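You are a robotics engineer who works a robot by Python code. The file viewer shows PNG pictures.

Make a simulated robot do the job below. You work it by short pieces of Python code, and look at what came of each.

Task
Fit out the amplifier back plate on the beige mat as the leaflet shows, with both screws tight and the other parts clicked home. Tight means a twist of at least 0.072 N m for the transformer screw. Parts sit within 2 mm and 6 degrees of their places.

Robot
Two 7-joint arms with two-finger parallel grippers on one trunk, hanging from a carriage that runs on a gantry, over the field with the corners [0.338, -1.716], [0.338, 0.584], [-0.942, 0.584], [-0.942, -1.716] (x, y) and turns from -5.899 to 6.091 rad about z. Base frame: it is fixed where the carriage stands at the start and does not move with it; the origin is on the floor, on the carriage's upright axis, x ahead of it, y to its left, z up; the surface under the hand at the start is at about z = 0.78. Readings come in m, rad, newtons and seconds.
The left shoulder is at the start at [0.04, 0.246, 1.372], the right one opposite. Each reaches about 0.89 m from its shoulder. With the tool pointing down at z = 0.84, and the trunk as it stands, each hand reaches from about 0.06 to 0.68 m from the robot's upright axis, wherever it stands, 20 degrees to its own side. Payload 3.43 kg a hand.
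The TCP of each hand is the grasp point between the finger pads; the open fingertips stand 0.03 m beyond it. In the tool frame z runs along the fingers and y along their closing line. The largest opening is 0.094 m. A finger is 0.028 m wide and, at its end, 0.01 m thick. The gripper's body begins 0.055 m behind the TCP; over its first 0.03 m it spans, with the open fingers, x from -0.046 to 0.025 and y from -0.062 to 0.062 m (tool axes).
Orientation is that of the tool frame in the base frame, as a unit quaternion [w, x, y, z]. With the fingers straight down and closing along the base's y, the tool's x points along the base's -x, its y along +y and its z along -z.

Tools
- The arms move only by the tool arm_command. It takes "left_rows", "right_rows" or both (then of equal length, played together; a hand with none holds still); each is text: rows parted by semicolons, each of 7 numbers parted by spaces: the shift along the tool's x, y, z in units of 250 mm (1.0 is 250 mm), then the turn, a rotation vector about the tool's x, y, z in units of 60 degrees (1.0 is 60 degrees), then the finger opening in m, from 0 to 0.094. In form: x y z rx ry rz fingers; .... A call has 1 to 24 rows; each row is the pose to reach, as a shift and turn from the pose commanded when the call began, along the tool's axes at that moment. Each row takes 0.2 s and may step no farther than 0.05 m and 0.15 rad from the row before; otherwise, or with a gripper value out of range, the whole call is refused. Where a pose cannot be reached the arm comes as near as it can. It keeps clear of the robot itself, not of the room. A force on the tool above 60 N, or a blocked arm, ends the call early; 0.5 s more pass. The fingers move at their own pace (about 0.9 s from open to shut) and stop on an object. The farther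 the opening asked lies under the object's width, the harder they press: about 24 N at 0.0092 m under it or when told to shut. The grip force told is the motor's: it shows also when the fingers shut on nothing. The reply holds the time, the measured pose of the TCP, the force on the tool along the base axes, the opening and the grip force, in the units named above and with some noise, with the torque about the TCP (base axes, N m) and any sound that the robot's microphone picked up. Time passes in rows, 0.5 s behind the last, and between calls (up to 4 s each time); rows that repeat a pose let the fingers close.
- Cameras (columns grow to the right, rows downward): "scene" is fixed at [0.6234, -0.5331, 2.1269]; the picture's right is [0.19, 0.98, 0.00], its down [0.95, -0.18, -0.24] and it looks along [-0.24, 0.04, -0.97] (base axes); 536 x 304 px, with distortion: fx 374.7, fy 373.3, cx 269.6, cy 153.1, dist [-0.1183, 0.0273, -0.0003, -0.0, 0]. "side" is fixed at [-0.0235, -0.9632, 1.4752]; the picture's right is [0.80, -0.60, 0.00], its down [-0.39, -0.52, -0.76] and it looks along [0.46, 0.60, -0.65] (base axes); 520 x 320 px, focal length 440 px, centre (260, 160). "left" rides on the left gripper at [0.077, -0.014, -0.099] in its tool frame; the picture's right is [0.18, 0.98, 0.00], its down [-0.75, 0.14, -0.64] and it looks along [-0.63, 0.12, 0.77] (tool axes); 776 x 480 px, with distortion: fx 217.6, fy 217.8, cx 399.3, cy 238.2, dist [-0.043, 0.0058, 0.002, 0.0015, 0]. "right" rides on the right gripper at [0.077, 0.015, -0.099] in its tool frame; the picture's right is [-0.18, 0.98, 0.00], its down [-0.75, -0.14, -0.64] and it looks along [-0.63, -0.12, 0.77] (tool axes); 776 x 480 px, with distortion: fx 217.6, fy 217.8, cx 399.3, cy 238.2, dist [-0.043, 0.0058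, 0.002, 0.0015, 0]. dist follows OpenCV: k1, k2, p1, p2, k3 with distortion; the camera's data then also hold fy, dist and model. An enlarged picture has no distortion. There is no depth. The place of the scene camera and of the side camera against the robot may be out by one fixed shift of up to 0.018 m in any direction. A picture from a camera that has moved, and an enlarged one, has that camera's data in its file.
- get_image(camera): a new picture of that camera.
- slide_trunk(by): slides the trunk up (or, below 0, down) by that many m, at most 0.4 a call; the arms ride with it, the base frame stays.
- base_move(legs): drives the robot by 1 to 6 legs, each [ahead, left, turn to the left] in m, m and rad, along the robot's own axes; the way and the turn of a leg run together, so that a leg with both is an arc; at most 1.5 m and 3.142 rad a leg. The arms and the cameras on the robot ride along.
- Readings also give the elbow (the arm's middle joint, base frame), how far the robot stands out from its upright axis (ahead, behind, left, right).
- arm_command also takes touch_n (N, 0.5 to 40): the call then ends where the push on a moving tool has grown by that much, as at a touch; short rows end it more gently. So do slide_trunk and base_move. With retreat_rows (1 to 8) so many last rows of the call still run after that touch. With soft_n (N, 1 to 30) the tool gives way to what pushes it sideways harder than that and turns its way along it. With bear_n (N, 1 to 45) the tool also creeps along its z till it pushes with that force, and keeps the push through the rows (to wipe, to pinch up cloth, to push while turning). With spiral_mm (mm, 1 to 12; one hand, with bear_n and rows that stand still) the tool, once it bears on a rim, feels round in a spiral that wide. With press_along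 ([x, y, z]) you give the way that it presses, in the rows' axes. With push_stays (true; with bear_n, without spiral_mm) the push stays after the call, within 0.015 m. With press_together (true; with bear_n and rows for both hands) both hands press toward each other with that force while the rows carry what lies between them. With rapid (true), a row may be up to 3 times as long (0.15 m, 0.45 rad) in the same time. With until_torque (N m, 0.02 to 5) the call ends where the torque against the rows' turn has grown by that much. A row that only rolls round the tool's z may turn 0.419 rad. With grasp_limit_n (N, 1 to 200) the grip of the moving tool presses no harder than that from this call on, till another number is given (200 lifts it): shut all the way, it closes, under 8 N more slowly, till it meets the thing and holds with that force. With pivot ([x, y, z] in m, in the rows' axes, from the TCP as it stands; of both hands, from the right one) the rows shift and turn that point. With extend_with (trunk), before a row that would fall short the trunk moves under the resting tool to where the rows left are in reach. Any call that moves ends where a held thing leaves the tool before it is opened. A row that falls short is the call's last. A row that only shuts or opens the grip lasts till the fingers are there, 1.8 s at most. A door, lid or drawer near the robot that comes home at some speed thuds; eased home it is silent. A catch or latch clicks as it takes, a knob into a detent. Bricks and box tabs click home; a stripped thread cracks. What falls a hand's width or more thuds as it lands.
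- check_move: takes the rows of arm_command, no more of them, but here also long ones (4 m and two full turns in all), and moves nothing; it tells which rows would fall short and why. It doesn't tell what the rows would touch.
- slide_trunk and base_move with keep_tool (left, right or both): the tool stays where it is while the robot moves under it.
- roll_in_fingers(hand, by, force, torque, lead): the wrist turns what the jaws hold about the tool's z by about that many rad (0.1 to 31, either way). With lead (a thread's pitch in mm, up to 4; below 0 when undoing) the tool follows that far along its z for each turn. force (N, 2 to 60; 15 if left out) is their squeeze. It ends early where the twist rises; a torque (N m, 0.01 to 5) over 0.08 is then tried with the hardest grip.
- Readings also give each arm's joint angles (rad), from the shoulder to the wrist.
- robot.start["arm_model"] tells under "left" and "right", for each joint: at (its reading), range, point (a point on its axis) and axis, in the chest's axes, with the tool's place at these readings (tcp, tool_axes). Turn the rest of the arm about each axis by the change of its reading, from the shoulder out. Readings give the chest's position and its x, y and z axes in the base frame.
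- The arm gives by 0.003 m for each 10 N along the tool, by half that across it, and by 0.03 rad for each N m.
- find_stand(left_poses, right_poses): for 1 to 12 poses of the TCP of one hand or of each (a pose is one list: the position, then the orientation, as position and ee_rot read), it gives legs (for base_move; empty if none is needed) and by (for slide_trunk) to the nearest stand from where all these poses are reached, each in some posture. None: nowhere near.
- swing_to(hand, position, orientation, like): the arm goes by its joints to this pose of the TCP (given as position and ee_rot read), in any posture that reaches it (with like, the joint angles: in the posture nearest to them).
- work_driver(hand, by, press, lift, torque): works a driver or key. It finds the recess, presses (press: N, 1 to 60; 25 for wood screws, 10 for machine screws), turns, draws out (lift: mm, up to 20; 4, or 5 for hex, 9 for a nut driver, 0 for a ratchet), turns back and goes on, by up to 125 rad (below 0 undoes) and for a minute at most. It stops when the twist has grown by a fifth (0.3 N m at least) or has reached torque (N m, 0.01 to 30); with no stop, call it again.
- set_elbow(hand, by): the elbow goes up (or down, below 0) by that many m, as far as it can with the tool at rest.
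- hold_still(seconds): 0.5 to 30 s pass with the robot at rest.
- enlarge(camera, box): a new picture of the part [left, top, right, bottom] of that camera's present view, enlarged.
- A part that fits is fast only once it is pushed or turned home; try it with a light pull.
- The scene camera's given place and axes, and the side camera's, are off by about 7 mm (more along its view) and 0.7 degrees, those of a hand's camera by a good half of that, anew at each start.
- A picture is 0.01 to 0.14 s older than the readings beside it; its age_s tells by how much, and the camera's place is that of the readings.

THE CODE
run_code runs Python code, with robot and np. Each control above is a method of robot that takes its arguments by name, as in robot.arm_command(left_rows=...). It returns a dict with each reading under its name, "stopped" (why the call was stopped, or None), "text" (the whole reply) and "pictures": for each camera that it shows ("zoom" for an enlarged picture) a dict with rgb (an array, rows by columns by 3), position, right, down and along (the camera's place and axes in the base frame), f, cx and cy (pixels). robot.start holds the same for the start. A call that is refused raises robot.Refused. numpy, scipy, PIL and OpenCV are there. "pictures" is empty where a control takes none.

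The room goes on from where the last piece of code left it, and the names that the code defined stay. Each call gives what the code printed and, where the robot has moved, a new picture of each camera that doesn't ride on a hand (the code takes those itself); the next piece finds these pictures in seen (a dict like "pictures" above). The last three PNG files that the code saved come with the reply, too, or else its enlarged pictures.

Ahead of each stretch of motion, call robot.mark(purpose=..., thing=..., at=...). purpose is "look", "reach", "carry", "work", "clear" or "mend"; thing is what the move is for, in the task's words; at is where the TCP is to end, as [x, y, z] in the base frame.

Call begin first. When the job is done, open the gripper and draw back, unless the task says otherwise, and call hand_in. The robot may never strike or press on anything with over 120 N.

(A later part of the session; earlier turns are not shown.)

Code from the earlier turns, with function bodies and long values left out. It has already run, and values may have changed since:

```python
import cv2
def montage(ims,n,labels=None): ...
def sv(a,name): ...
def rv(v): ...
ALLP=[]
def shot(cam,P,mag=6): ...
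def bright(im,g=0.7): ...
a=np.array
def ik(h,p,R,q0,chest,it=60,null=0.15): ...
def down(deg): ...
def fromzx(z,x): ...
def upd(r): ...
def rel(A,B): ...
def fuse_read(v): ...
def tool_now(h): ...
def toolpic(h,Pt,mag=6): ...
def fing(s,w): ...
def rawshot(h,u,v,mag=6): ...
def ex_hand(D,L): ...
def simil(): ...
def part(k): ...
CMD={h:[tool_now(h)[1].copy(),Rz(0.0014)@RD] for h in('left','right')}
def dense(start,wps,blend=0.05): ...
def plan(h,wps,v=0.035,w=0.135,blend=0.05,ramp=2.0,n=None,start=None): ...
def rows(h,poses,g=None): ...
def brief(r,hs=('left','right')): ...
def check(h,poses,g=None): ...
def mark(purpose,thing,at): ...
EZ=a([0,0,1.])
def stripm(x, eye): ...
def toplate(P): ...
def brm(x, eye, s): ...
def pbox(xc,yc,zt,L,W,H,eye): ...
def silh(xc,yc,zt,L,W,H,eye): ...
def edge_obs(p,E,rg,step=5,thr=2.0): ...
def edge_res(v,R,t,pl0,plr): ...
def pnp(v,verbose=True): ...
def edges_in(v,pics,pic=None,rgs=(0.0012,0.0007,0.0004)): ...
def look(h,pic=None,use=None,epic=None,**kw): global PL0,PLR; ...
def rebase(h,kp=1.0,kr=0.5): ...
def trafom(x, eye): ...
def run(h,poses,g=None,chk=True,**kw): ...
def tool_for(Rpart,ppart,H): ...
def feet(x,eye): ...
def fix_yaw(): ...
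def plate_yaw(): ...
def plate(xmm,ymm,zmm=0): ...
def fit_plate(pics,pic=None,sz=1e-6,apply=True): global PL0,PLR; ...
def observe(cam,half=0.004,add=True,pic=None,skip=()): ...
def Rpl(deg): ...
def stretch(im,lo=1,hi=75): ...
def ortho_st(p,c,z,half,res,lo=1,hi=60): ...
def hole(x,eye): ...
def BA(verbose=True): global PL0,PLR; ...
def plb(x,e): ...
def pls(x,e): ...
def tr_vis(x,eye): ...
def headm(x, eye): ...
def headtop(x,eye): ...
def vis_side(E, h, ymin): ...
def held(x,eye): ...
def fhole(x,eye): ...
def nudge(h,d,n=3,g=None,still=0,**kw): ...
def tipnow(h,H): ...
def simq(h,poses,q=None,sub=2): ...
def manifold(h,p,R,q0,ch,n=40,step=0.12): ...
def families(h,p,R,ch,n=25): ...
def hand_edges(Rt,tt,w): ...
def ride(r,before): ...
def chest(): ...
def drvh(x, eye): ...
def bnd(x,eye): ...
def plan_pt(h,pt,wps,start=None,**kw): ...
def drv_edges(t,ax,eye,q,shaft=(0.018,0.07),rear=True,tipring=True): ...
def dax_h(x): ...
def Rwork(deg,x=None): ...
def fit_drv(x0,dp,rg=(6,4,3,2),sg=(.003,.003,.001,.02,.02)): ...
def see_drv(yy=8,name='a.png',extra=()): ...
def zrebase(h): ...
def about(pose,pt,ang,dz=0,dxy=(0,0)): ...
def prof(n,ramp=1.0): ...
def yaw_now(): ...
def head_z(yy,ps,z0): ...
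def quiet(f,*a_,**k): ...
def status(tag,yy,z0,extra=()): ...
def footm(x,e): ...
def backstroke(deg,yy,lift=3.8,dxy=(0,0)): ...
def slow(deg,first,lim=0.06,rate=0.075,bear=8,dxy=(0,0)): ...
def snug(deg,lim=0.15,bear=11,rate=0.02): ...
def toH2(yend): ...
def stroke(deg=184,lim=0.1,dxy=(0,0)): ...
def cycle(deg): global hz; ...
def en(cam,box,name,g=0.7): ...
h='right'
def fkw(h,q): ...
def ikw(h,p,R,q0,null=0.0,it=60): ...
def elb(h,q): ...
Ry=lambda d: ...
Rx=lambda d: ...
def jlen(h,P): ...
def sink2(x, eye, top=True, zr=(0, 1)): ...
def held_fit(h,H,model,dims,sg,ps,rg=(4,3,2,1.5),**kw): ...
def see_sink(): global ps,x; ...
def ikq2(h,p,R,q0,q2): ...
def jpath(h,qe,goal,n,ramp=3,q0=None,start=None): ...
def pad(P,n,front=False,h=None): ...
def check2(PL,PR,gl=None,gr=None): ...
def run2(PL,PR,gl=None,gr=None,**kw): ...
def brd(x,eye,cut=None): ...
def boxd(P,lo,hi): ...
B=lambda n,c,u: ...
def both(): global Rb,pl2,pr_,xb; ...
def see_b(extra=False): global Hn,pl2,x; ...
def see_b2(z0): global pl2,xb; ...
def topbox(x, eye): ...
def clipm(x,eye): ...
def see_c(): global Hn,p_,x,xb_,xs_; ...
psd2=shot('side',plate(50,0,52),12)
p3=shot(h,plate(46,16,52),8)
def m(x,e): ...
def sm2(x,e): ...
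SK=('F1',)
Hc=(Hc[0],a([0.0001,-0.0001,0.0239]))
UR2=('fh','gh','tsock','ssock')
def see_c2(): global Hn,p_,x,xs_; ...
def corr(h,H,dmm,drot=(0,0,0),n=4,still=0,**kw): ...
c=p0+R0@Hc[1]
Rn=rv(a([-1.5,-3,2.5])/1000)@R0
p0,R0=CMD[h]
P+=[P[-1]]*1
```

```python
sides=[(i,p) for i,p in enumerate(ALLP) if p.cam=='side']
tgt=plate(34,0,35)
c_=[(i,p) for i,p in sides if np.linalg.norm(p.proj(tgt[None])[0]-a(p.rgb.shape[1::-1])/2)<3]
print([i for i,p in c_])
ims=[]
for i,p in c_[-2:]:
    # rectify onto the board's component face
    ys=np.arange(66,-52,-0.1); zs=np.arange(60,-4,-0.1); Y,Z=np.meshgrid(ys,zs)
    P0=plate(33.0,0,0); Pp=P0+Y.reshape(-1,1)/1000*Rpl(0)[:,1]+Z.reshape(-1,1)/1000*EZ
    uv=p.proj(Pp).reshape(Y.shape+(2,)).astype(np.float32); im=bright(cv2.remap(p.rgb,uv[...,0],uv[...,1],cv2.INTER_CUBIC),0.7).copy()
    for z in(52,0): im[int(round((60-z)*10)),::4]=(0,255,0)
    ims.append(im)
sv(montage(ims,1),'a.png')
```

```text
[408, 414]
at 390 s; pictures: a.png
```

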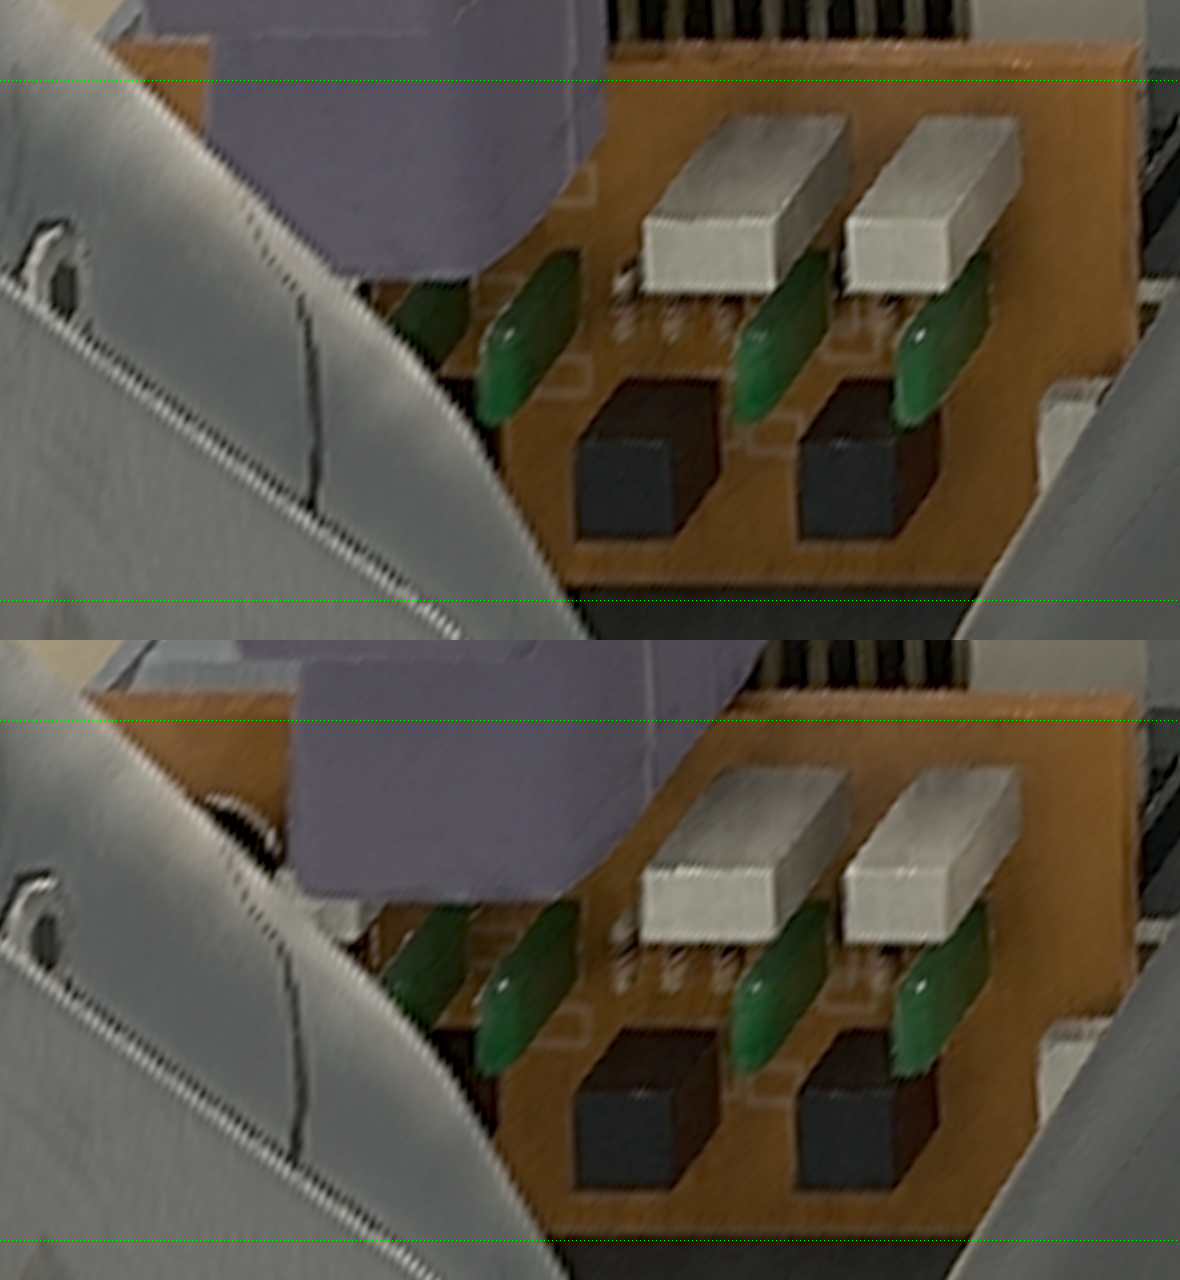

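```python
def rect_top(p,z,xr=(28,66),yr=(-14,30),res=0.05):
    xs=np.arange(*xr,res); ys=np.arange(yr[1],yr[0],-res); X,Y=np.meshgrid(xs,ys)
    Pp=plate(0,0,z)+X.reshape(-1,1)/1000*Rpl(0)[:,0]+Y.reshape(-1,1)/1000*Rpl(0)[:,1]
    uv=p.proj(Pp).reshape(X.shape+(2,)).astype(np.float32); return cv2.remap(p.rgb,uv[...,0],uv[...,1],cv2.INTER_CUBIC),xs,ys
ims=[]
for p in(psd2,p3):
    im,xs,ys=rect_top(p,52.05); e=toplate(p.t); print(p.cam,'eye',e)
    for x0,x1 in((48.5,52),(54.5,58),(42.5,46)):
        pr=im[:,(xs>x0)&(xs<x1)].astype(float).mean(1); g=np.linalg.norm(np.gradient(cv2.GaussianBlur(pr,(1,0),0,sigmaY=1.5) if False else pr,axis=0),axis=1); g=np.convolve(g,np.ones(5)/5,'same')
        pk=[i for i in range(3,len(g)-3) if g[i]==g[max(0,i-8):i+9].max() and g[i]>0.8]; print(x0,[(round(ys[i],2),round(g[i],1)) for i in pk])
    im=bright(im,0.6).copy()
    for y in range(-12,30,4): i=int((30-y)/0.05); cv2.line(im,(0,i),(10,i),(255,255,0)); cv2.putText(im,str(y),(12,i+4),0,0.4,(255,255,0))
    ims.append(im)
sv(montage(ims,2),'a.png')
```

```text
side eye [-394.8525 -481.1068  671.7927]
48.5 [(np.float64(3.1), np.float64(1.3)), (np.float64(0.75), np.float64(0.9))]
54.5 [(np.float64(23.7), np.float64(1.4)), (np.float64(21.5), np.float64(6.3)), (np.float64(19.6), np.float64(1.3)), (np.float64(18.3), np.float64(8.0)), (np.float64(2.95), np.float64(1.8)), (np.float64(0.6), np.float64(6.1)), (np.float64(-1.0), np.float64(2.4)), (np.float64(-2.7), np.float64(8.7)), (np.float64(-6.05), np.float64(7.9)), (np.float64(-7.5), np.float64(9.2)), (np.float64(-9.7), np.float64(0.8)), (np.float64(-10.85), np.float64(6.6)), (np.float64(-12.4), np.float64(6.5))]
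42.5 [(np.float64(2.95), np.float64(1.0)), (np.float64(0.65), np.float64(4.6)), (np.float64(-1.15), np.float64(6.9)), (np.float64(-3.1), np.float64(11.6)), (np.float64(-5.95), np.float64(7.0)), (np.float64(-7.95), np.float64(10.6)), (np.float64(-10.85), np.float64(7.3)), (np.float64(-12.8), np.float64(11.2))]
right eye [ 62.4973  88.1831 178.7894]
48.5 [(np.float64(17.6), np.float64(0.9)), (np.float64(16.45), np.float64(7.5)), (np.float64(15.2), np.float64(2.3)), (np.float64(14.55), np.float64(2.2)), (np.float64(-1.0), np.float64(22.2)), (np.float64(-10.65), np.float64(16.1))]
54.5 [(np.float64(28.05), np.float64(25.9)), (np.float64(26.25), np.float64(27.7)), (np.float64(23.2), np.float64(27.1)), (np.float64(21.4), np.float64(27.6)), (np.float64(18.3), np.float64(23.0)), (np.float64(16.45), np.float64(6.0)), (np.float64(15.15), np.float64(1.6)), (np.float64(14.55), np.float64(2.1)), (np.float64(-1.2), np.float64(14.5)), (np.float64(-2.85), np.float64(35.4)), (np.float64(-6.0), np.float64(23.0)), (np.float64(-7.7), np.float64(37.5)), (np.float64(-10.8), np.float64(22.6)), (np.float64(-11.75), np.float64(15.9))]
42.5 [(np.float64(28.05), np.float64(28.7)), (np.float64(26.25), np.float64(25.9)), (np.float64(23.2), np.float64(27.5)), (np.float64(21.4), np.float64(25.9)), (np.float64(18.35), np.float64(25.8)), (np.float64(16.4), np.float64(6.4)), (np.float64(15.25), np.float64(2.2)), (np.float64(14.55), np.float64(2.5)), (np.float64(-1.2), np.float64(16.6)), (np.float64(-2.9), np.float64(35.3)), (np.float64(-5.95), np.float64(23.1)), (np.float64(-7.75), np.float64(36.6)), (np.float64(-9.25), np.float64(2.4))]
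at 390 s; pictures: a.png
```

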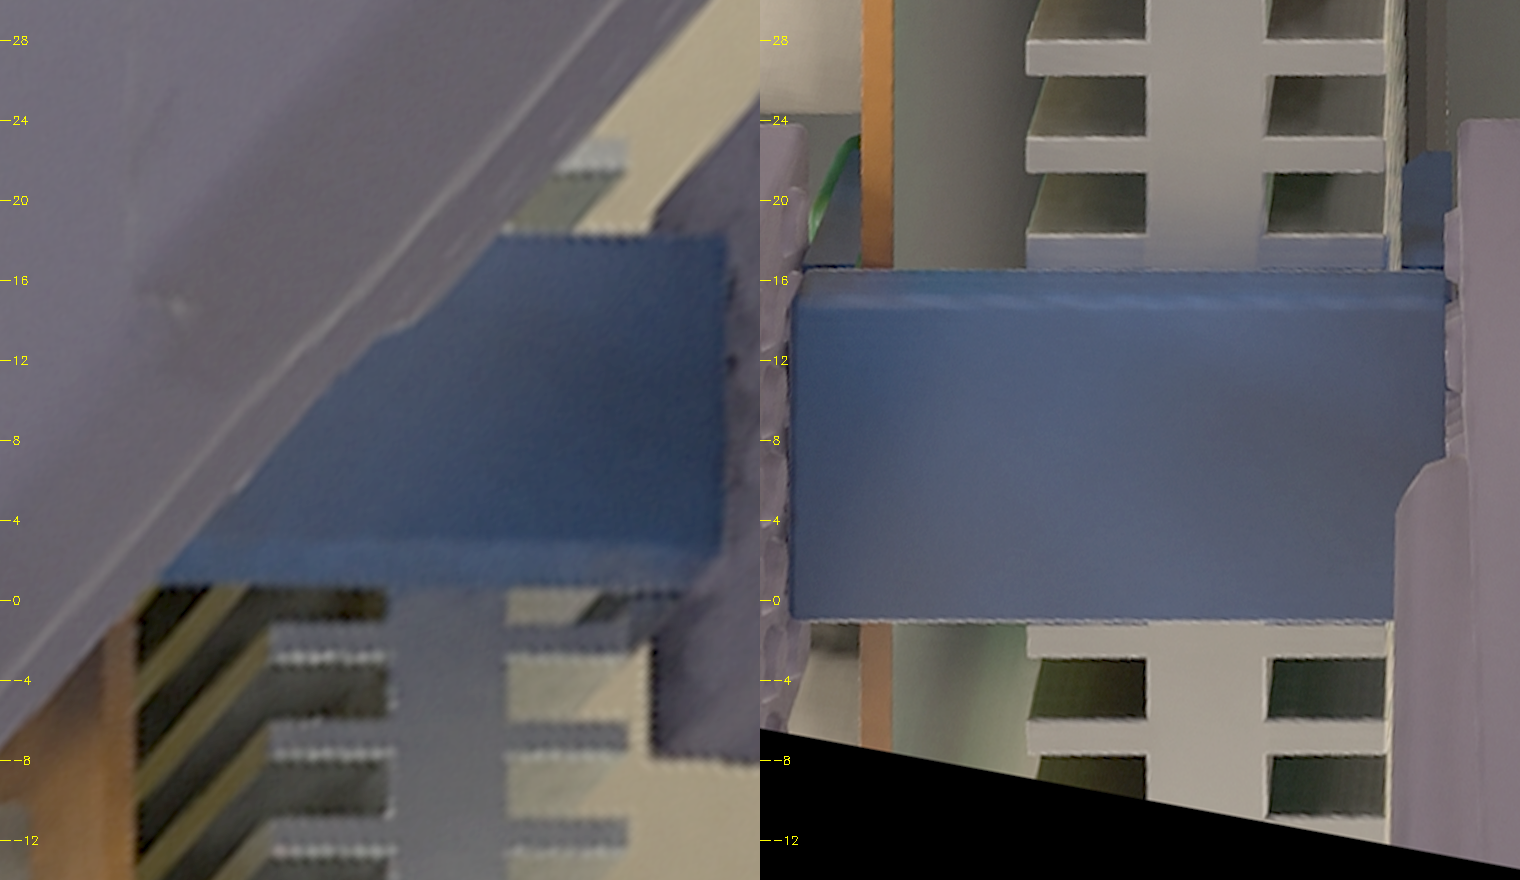

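```python
def clip_exact(show=True):
    Rt,tt=tool_now(h); p=shot(h,plate(46,8,53),7); sg=np.sign(Rt[1,0]); e=toplate(p.t)
    zc=toplate(tt+Rt@Hc[1])[2]-2.4
    def edges(z,x0,x1):
        im,xs,ys=rect_top(p,z); pr=im[:,(xs>x0)&(xs<x1)].astype(float).mean(1); g=np.convolve(np.linalg.norm(np.gradient(pr,axis=0),axis=1),np.ones(5)/5,'same'); return ys,g,pr
    ys,g,pr=edges(52.08,54.5,58); fins=8+sg*a([3,4])*4.85; ee=[]
    for f_ in fins:
        for s in(-.9,.9): m=abs(ys-f_-s)<0.6; ee.append(ys[m][np.argmax(g[m])]-f_-s)
    dys=np.mean(ee)
    ys,g,pr=edges(zc,48.5,52); bl=pr[:,2]/pr.sum(1); gb=abs(np.convolve(np.gradient(bl),np.ones(3)/3,'same')); m=abs(ys-8-sg*8)<1.6; yl=ys[m][np.argmax(gb[m])]-sg*(8-0.1)
    print('exact: y off %.2f (sink %.2f) height %.2f'%(yl-8-dys,dys,zc-52.08))
clip_exact()
r=corr(h,Hc,[-0.5,-0.7,0.7],n=3)
v=look(h,use=UR2,skip=SK); see_c2(); clip_exact()
```

```text
exact: y off 0.68 (sink 0.17) height 0.21
stopped: None | time: 390.8 | right_position: [0.4109, -0.4737, 0.8742] | right_ee_rot: [-0.002, 0.708, -0.706, 0.004] | right_wrist_force: [0.1, 0.3, -0.2] | right_wrist_torque: [-0.02, 0.01, -0.02] | right_grip_width: 0.0316 | right_grip_force: 23.6 | right_joint angles: [0.635, 0.007, -1.031, 0.941, -1.134, -0.976, 0.412] | right_elbow: [0.2353, -0.7122, 1.2008] | right joints allow a turn about the tool's z of: [3.491, -4.538] | chest position: [-0.0205, -0.4883, 1.4636]
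right {'F3': [-0.26, 0.97], 'P1': [-0.04, 0.87], 'P2': [0.11, 0.84], 'P3': [0.02, 0.59]}
pnp d [-1.96  2.39  1.13  0.83  0.56 -0.48] sd [0.86 0.84 0.23 0.08 0.07 0.06] res {'F3': 2.2, 'P1': 1.0, 'P2': 0.8, 'P3': 1.0}
tool [ 0.4115 -0.4726  0.8739] plate [45.76  8.2  78.58] rot vs down [-0.0054 -0.0031  1.5749] | vs CMD [0.25 2.15 0.38] [-1.9 -1.8 -0.5]
in hand [-0.1  -0.48 23.91] d [-0.2  -0.38  0.01] [-0.  0.  0.] | plate [46.37  8.27 54.67]
sink seen at [50.49  8.04  0.11] clip off [0.02 0.22 0.07] clip rot [ 1.3 -2.5  3.2]
exact: y off 0.21 (sink 0.14) height 0.20
at 391 s; pictures: scene, side, a.png
```

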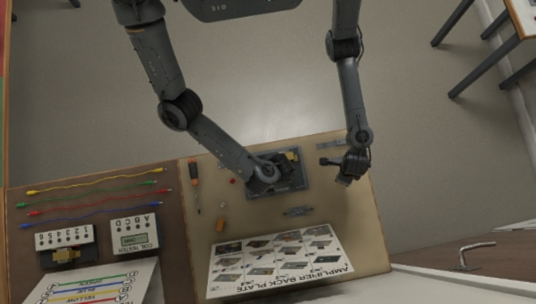

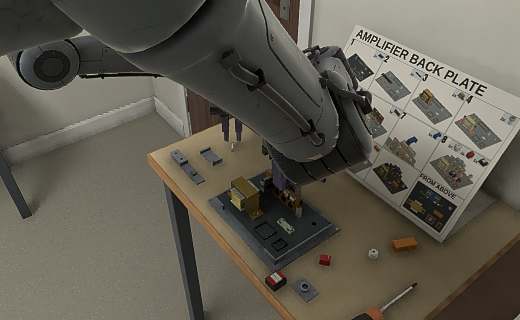

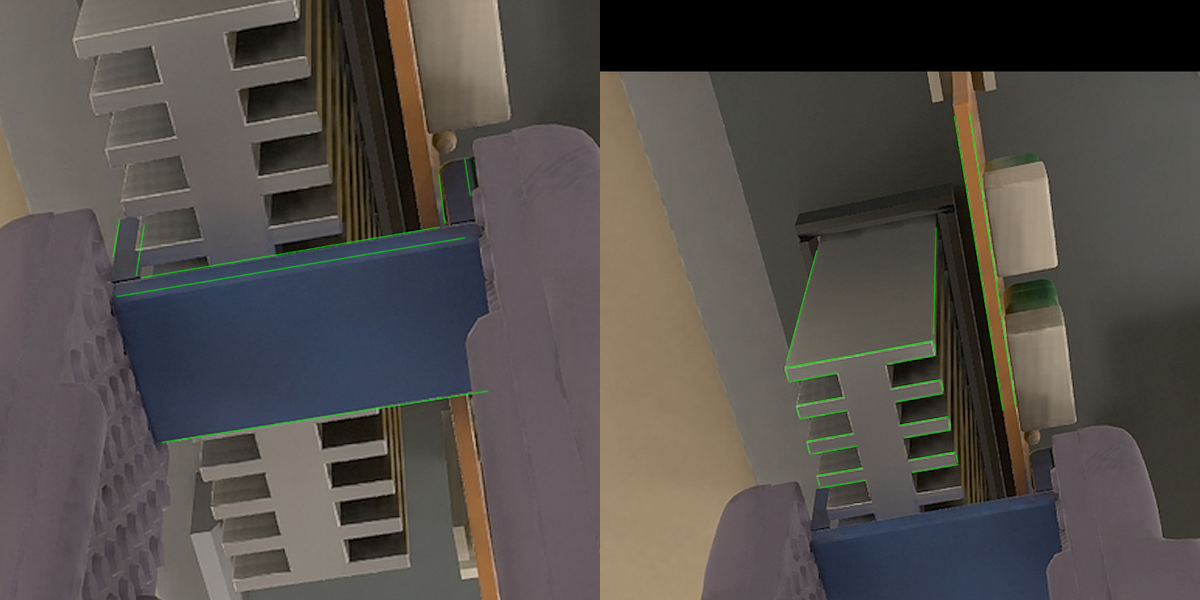

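```python
r=corr(h,Hc,[-0.3,-0.3,-8],n=6,still=2)
v=look(h,use=UR2,skip=SK); see_c2(); clip_exact()
```

```text
stopped: None | time: 392.4 | right_position: [0.4112, -0.4736, 0.8742] | right_ee_rot: [0.001, 0.71, -0.705, 0.001] | right_wrist_force: [-4.9, -1.4, 19.3] | right_mean force: [-4.42, -1.71, 19.86] | right_wrist_torque: [-0.07, 0.34, 0.04] | right_grip_width: 0.0316 | right_grip_force: 23.6 | right_joint angles: [0.639, 0.0, -1.028, 0.923, -1.136, -0.97, 0.403] | right_elbow: [0.2345, -0.7086, 1.2027] | right joints allow a turn about the tool's z of: [3.316, -4.538] | chest position: [-0.0203, -0.4885, 1.4637]
right {'F3': [0.01, 0.99], 'P1': [-0.11, 0.79], 'P2': [-0.24, 0.73], 'P3': [-0.41, 0.73]}
pnp d [-2.13  0.42  1.48  0.55 -0.02 -0.3 ] sd [0.81 0.65 0.22 0.06 0.07 0.06] res {'F3': 2.0, 'P1': 1.5, 'P2': 0.4, 'P3': 0.1}
tool [ 0.4119 -0.4728  0.8733] plate [46.17  8.01 78.03] rot vs down [0.0022 0.0028 1.5785] | vs CMD [0.96 2.26 7.83] [-0.8  6.8  3.1]
in hand [-0.18 -0.5  23.9 ] d [-0.28 -0.4   0.  ] [-0.   0.   0.7] | plate [46.6   8.18 54.12]
sink seen at [50.51  8.04  0.1 ] clip off [ 0.24  0.14 -0.48] clip rot [2.4 6.1 6.1]
exact: y off 0.11 (sink 0.14) height -0.35
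at 392 s; pictures: scene, side, a.png
```

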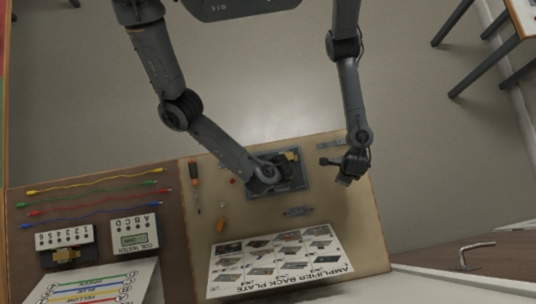

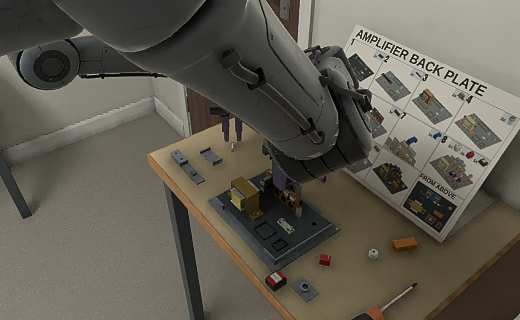

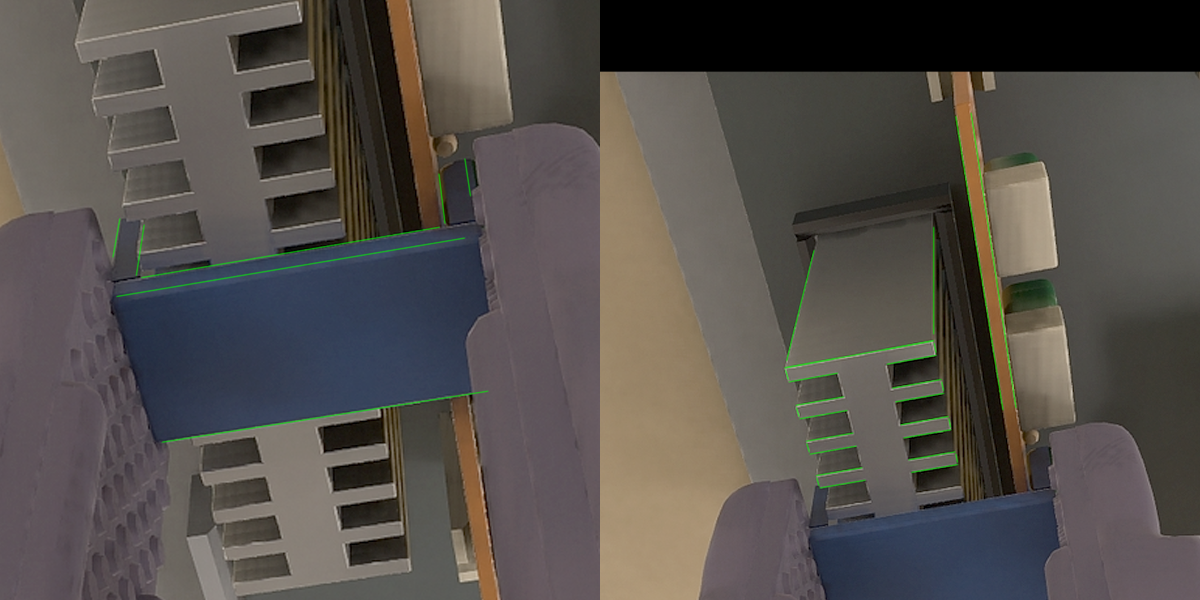

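```python
r=corr(h,Hc,[0.3,0.2,9.3],n=4,still=2)
v=look(h,use=UR2,skip=SK); see_c2(); clip_exact()
```

```text
stopped: None | time: 393.7 | right_position: [0.4111, -0.4747, 0.8764] | right_ee_rot: [-0.003, 0.708, -0.706, 0.003] | right_wrist_force: [1.4, 0.2, 0.7] | right_mean force: [1.37, 0.16, -0.45] | right_wrist_torque: [-0.03, -0.05, -0.01] | right_grip_width: 0.0316 | right_grip_force: 23.2 | right_joint angles: [0.634, 0.012, -1.026, 0.951, -1.143, -0.981, 0.419] | right_elbow: [0.2315, -0.7127, 1.1975] | right joints allow a turn about the tool's z of: [3.491, -4.538] | chest position: [-0.0203, -0.4884, 1.4636]
right {'F3': [-0.18, -1.32], 'P1': [-0.44, -1.36], 'P2': [-0.59, -1.34], 'P3': [-0.66, -1.17]}
pnp d [-1.94  1.37  0.74  0.25  0.78  0.02] sd [0.83 0.74 0.22 0.07 0.07 0.06] res {'F3': 2.0, 'P1': 1.4, 'P2': 0.4, 'P3': 0.6}
tool [ 0.4112 -0.4741  0.8756] plate [45.42  6.75 80.29] rot vs down [-0.0059 -0.0043  1.5746] | vs CMD [-0.09  0.79  0.8 ] [-1.4 -2.9 -0.8]
in hand [-0.18 -0.21 23.9 ] d [-0.28 -0.11  0.  ] [-0.   0.   0.7] | plate [45.79  6.9  56.39]
sink seen at [50.51  8.04  0.09] clip off [-0.58 -1.15  1.8 ] clip rot [ 1.8 -3.6  2.2]
exact: y off -1.19 (sink 0.14) height 1.92
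at 394 s; pictures: scene, side, a.png
```

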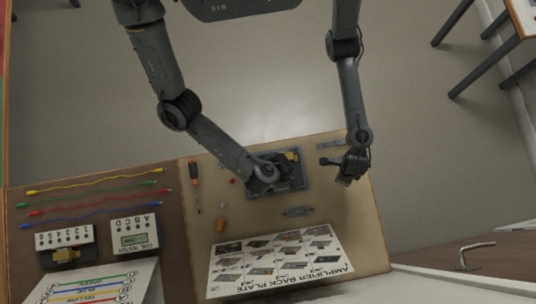

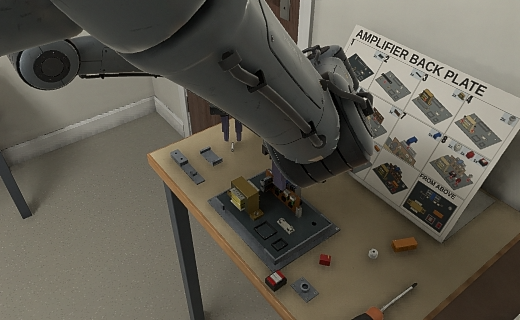

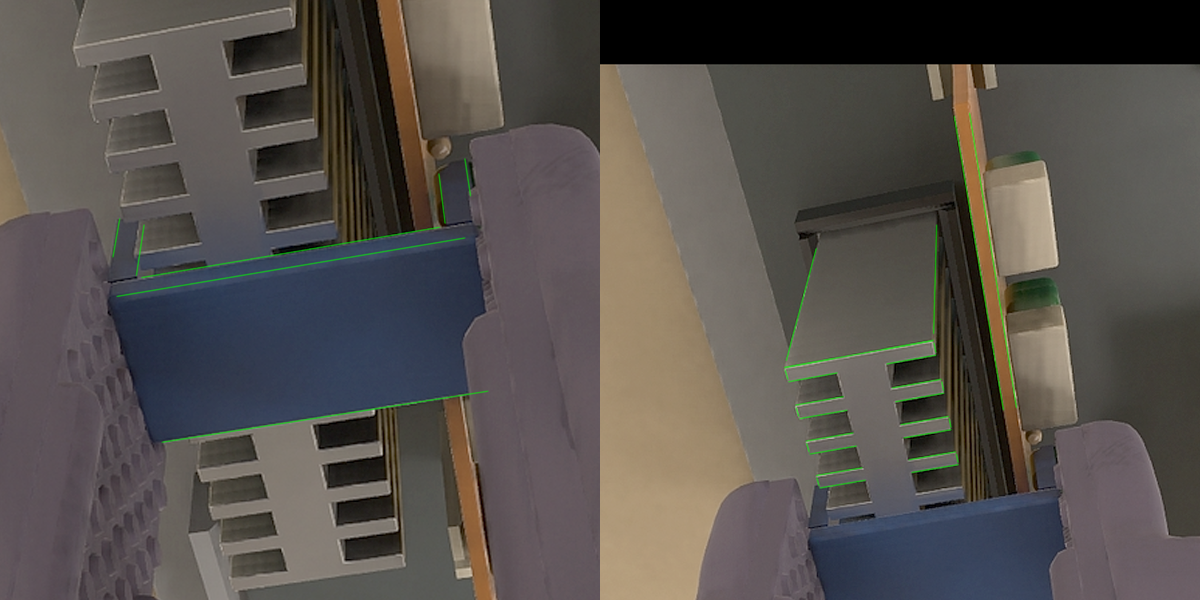

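```python
r=corr(h,Hc,[0.3,0.5,30],n=5)
r=corr(h,Hc,[0.0,0.0,-18.5],n=6)
v=quiet(look,h,use=UR2,skip=SK); see_c2(); clip_exact()
```

```text
stopped: None | time: 395.2 | right_position: [0.4122, -0.4746, 0.905] | right_ee_rot: [-0.002, 0.709, -0.705, 0.002] | right_wrist_force: [-1.0, 0.4, 0.5] | right_wrist_torque: [-0.03, 0.05, -0.03] | right_grip_width: 0.0316 | right_grip_force: 23.9 | right_joint angles: [0.637, 0.016, -0.963, 1.023, -1.29, -1.035, 0.527] | right_elbow: [0.2365, -0.7148, 1.2012] | right joints allow a turn about the tool's z of: [4.189, -4.538] | chest position: [-0.0205, -0.4884, 1.4636]
stopped: None | time: 396.7 | right_position: [0.4119, -0.4751, 0.8866] | right_ee_rot: [-0.002, 0.709, -0.705, 0.002] | right_wrist_force: [0.8, -0.4, 0.0] | right_wrist_torque: [0.01, -0.04, 0.03] | right_grip_width: 0.0316 | right_grip_force: 23.6 | right_joint angles: [0.635, 0.014, -1.002, 0.977, -1.197, -1.002, 0.456] | right_elbow: [0.2328, -0.7152, 1.1984] | right joints allow a turn about the tool's z of: [3.84, -4.538] | chest position: [-0.0205, -0.4884, 1.4636]
in hand [-0.24 -0.35 23.9 ] d [-0.34 -0.25 -0.  ] [ 0.   0.  -0.1] | plate [46.2   6.52 67.4 ]
sink seen at [50.48  8.12  0.11] clip off [-0.12 -1.61 12.79] clip rot [-0.3 -1.9  3.4]
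exact: y off -1.75 (sink 0.25) height 12.92
at 397 s; pictures: scene, side, a.png
```

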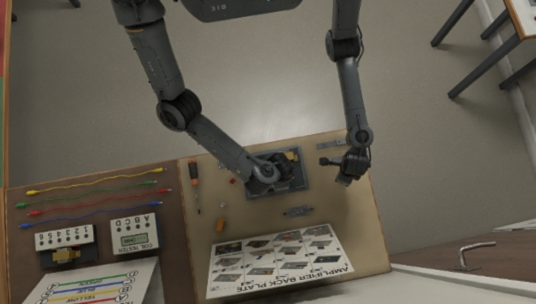

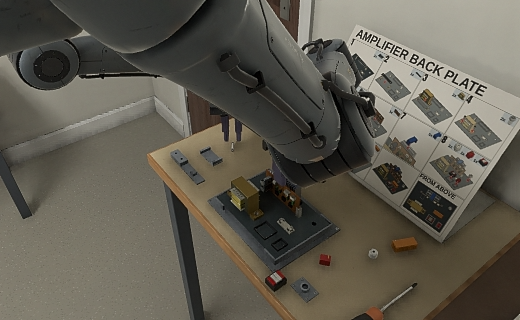

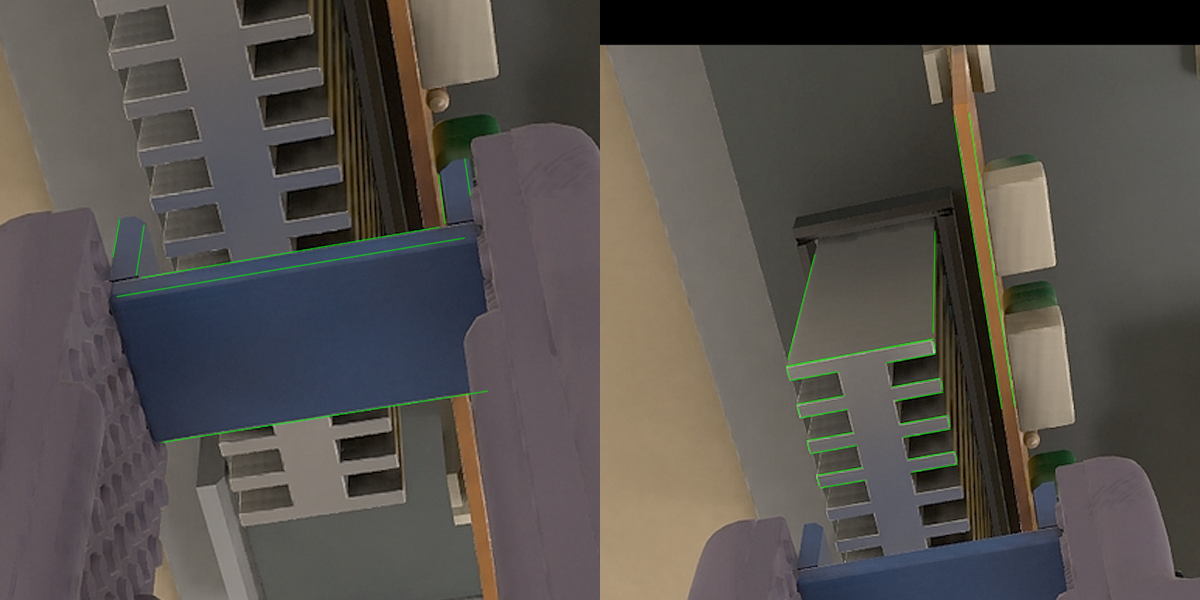

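```python
r=corr(h,Hc,[0.0,0.95,-0.6],n=3)
v=quiet(look,h,use=UR2,skip=SK); see_c2(); clip_exact()
```

```text
stopped: None | time: 397.4 | right_position: [0.4116, -0.4738, 0.8876] | right_ee_rot: [-0.002, 0.708, -0.706, 0.002] | right_wrist_force: [0.1, -0.2, -0.5] | right_wrist_torque: [0.03, 0.04, -0.01] | right_grip_width: 0.0316 | right_grip_force: 23.4 | right_joint angles: [0.635, 0.01, -1.002, 0.974, -1.194, -1.002, 0.454] | right_elbow: [0.2351, -0.712, 1.1985] | right joints allow a turn about the tool's z of: [3.84, -4.538] | chest position: [-0.0205, -0.4884, 1.4636]
in hand [-0.17 -0.35 23.91] d [-0.27 -0.25  0.01] [-0.   0.   0.3] | plate [46.68  7.86 67.4 ]
sink seen at [50.47  8.07  0.11] clip off [ 0.35 -0.21 12.8 ] clip rot [ 0.8 -2.3  2.9]
exact: y off -0.30 (sink 0.20) height 12.93
at 397 s; pictures: scene, side, a.png
```

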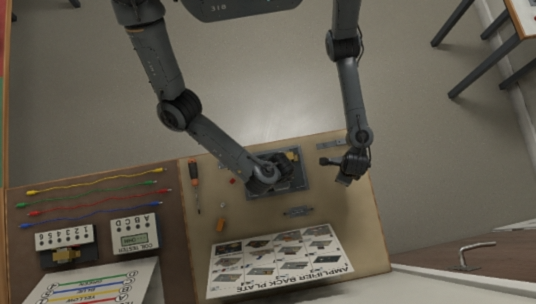

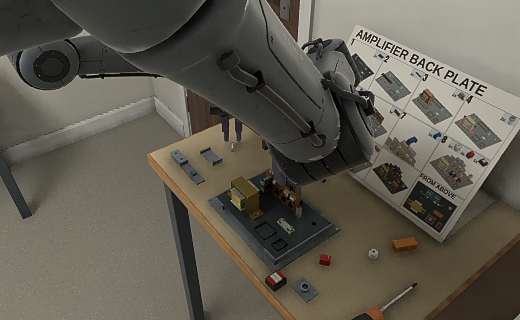

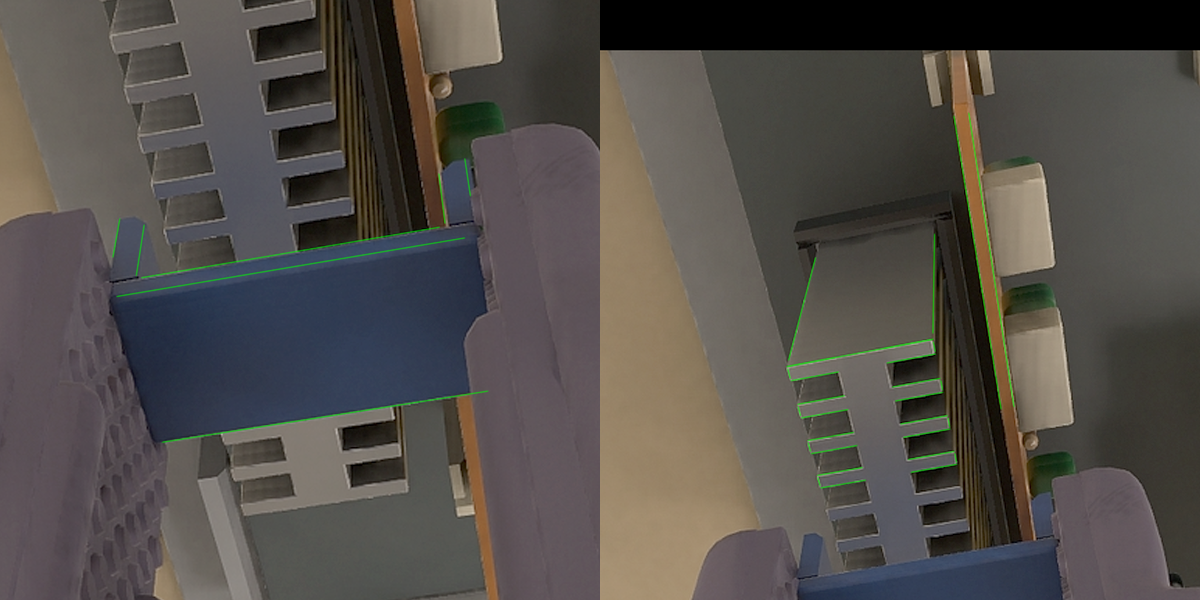

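```python
r=corr(h,Hc,[-0.15,0.1,-9.6],n=6)
v=quiet(look,h,use=UR2,skip=SK); see_c2(); clip_exact()
```

```text
stopped: None | time: 398.8 | right_position: [0.4117, -0.4727, 0.8772] | right_ee_rot: [-0.002, 0.708, -0.706, 0.002] | right_wrist_force: [-1.1, 0.5, 0.9] | right_wrist_torque: [-0.02, 0.02, 0.0] | right_grip_width: 0.0316 | right_grip_force: 23.6 | right_joint angles: [0.637, 0.005, -1.023, 0.941, -1.145, -0.983, 0.417] | right_elbow: [0.2347, -0.7092, 1.202] | right joints allow a turn about the tool's z of: [3.491, -4.538] | chest position: [-0.0205, -0.4884, 1.4636]
in hand [-0.24 -0.22 23.9 ] d [-0.34 -0.12 -0.  ] [ 0.  -0.  -0.1] | plate [46.93  8.36 57.54]
sink seen at [50.56  8.04  0.1 ] clip off [0.53 0.31 2.94] clip rot [ 0.9 -1.   2.4]
exact: y off 0.21 (sink 0.14) height 3.06
at 399 s; pictures: scene, side, a.png
```

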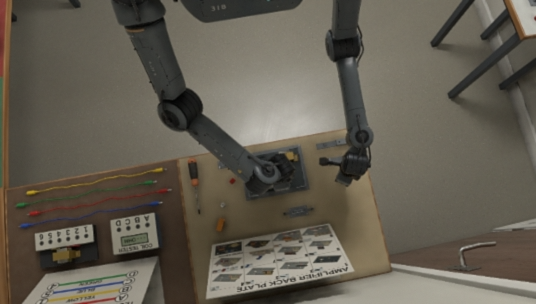

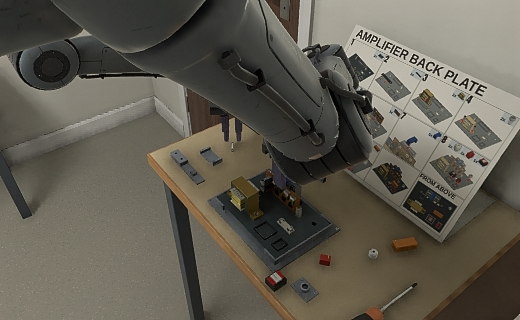

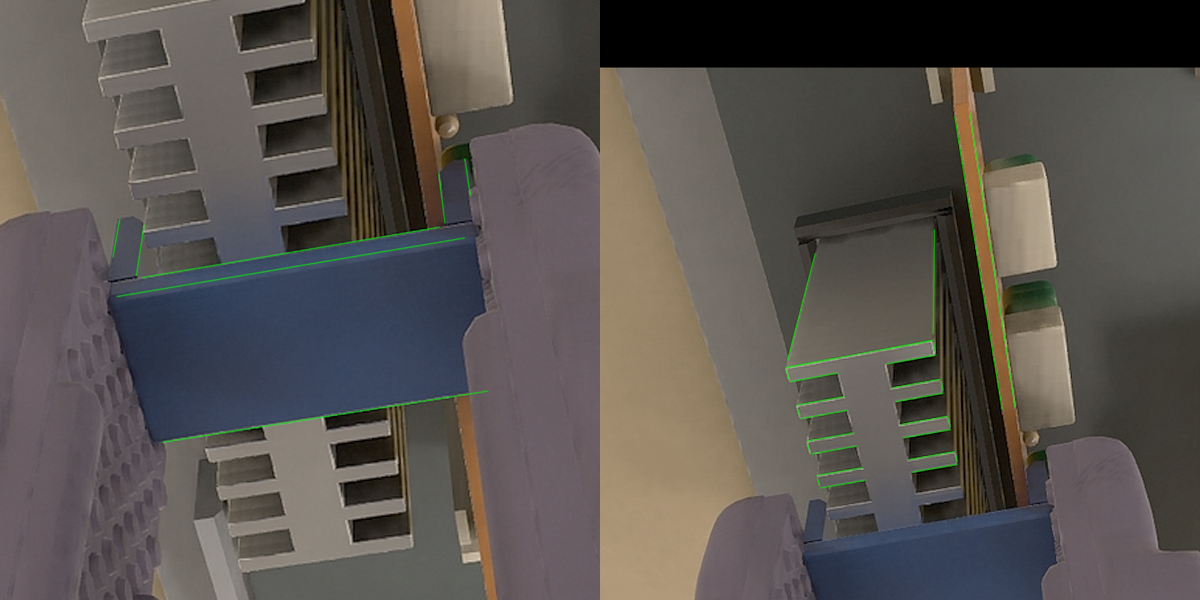

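```python
r=corr(h,Hc,[-0.65,-0.3,-1.4],n=3)
v=quiet(look,h,use=UR2,skip=SK); see_c2(); clip_exact()
```

```text
stopped: None | time: 399.7 | right_position: [0.4113, -0.4723, 0.8748] | right_ee_rot: [-0.003, 0.708, -0.706, 0.003] | right_wrist_force: [2.3, 0.1, 0.5] | right_wrist_torque: [0.01, -0.04, 0.0] | right_grip_width: 0.0316 | right_grip_force: 24.3 | right_joint angles: [0.634, 0.007, -1.028, 0.944, -1.136, -0.981, 0.415] | right_elbow: [0.2333, -0.7124, 1.1998] | right joints allow a turn about the tool's z of: [3.491, -4.538] | chest position: [-0.0203, -0.4884, 1.4637]
in hand [-0.22 -0.19 23.9 ] d [-0.32 -0.09 -0.  ] [-0.  -0.   0.1] | plate [45.75  9.06 56.05]
sink seen at [50.51  8.05  0.11] clip off [-0.61  1.    1.44] clip rot [ 1.2 -3.8  3.2]
exact: y off 0.91 (sink 0.19) height 1.57
at 400 s; pictures: scene, side, a.png
```

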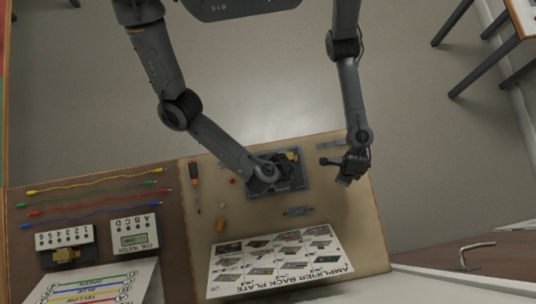

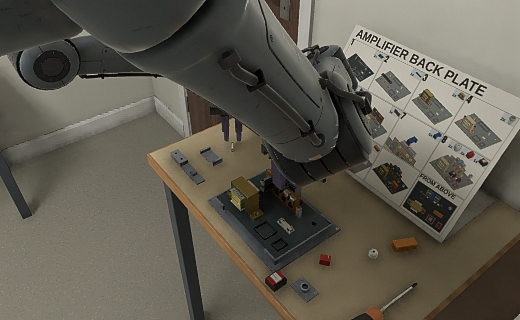

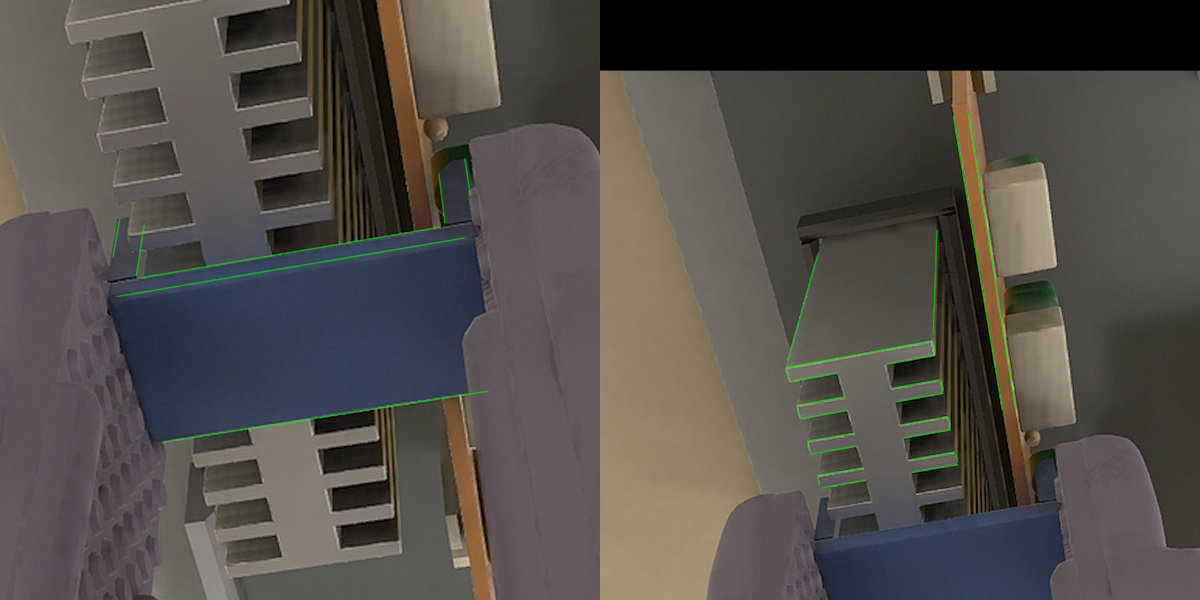

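```python
r=corr(h,Hc,[0.2,-0.45,0.0],n=2)
v=quiet(look,h,use=UR2,skip=SK); see_c2(); clip_exact()
```

```text
stopped: None | time: 400.4 | right_position: [0.4118, -0.4728, 0.876] | right_ee_rot: [-0.003, 0.709, -0.705, 0.003] | right_wrist_force: [0.5, 0.2, 0.2] | right_wrist_torque: [0.05, -0.04, 0.03] | right_grip_width: 0.0316 | right_grip_force: 23.5 | right_joint angles: [0.634, 0.009, -1.028, 0.944, -1.138, -0.979, 0.414] | right_elbow: [0.2333, -0.7124, 1.1998] | right joints allow a turn about the tool's z of: [3.491, -4.538] | chest position: [-0.0204, -0.4883, 1.4636]
in hand [-0.22 -0.19 23.9 ] d [-0.32 -0.09 -0.  ] [-0.  -0.   0.2] | plate [45.81  8.59 55.83]
sink seen at [50.51  8.02  0.1 ] clip off [-0.55  0.57  1.23] clip rot [ 2.5 -3.2  3.2]
exact: y off 0.48 (sink 0.12) height 1.35
at 400 s; pictures: scene, side, a.png
```

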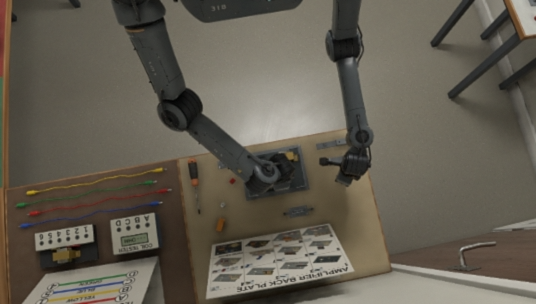

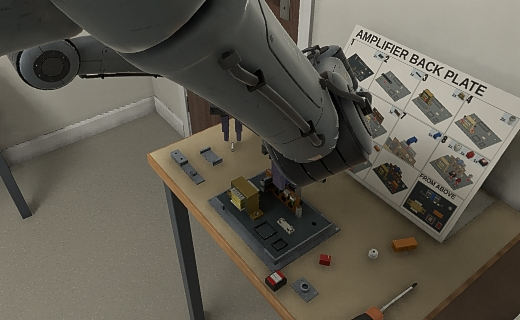

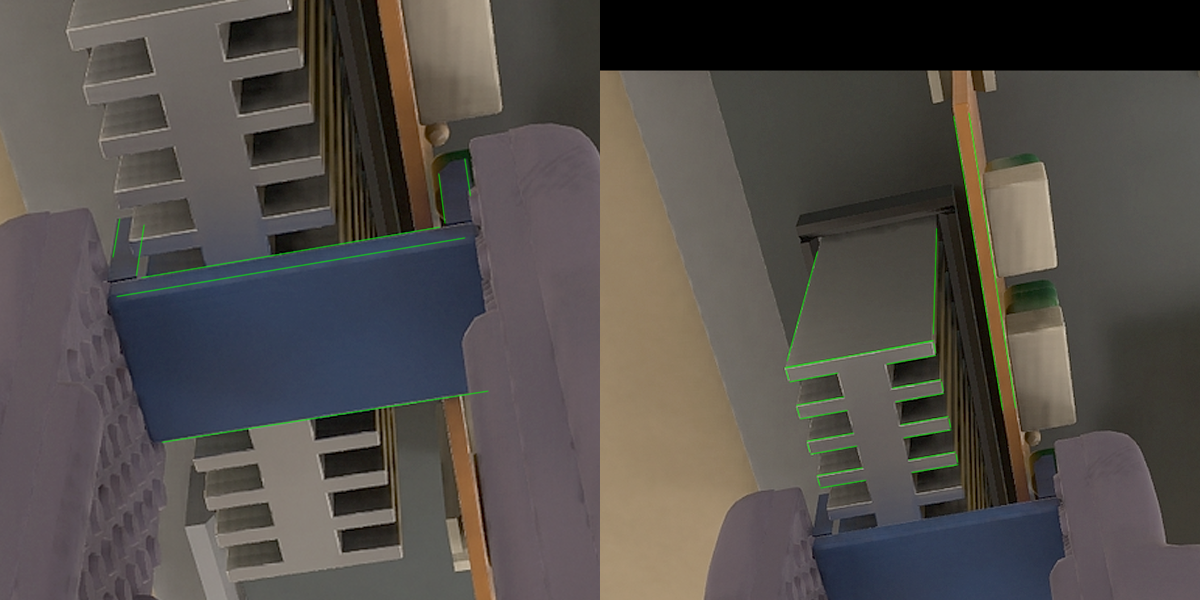

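```python
r=corr(h,Hc,[0.25,-0.35,0.0],n=2)
v=quiet(look,h,use=UR2,skip=SK); see_c2(); clip_exact()
```

```text
stopped: None | time: 400.9 | right_position: [0.4118, -0.4732, 0.876] | right_ee_rot: [-0.003, 0.708, -0.706, 0.003] | right_wrist_force: [-0.2, 0.3, 0.7] | right_wrist_torque: [-0.01, -0.01, 0.04] | right_grip_width: 0.0316 | right_grip_force: 24.0 | right_joint angles: [0.634, 0.009, -1.026, 0.944, -1.138, -0.981, 0.414] | right_elbow: [0.2333, -0.7124, 1.1998] | right joints allow a turn about the tool's z of: [3.491, -4.538] | chest position: [-0.0204, -0.4883, 1.4636]
in hand [-0.22 -0.2  23.89] d [-0.32 -0.1  -0.01] [-0.  -0.   0.2] | plate [45.81  8.07 55.84]
sink seen at [50.47  8.04  0.09] clip off [-0.51  0.03  1.24] clip rot [ 1.5 -3.   2.9]
exact: y off -0.07 (sink 0.17) height 1.35
at 401 s; pictures: scene, side, a.png
```

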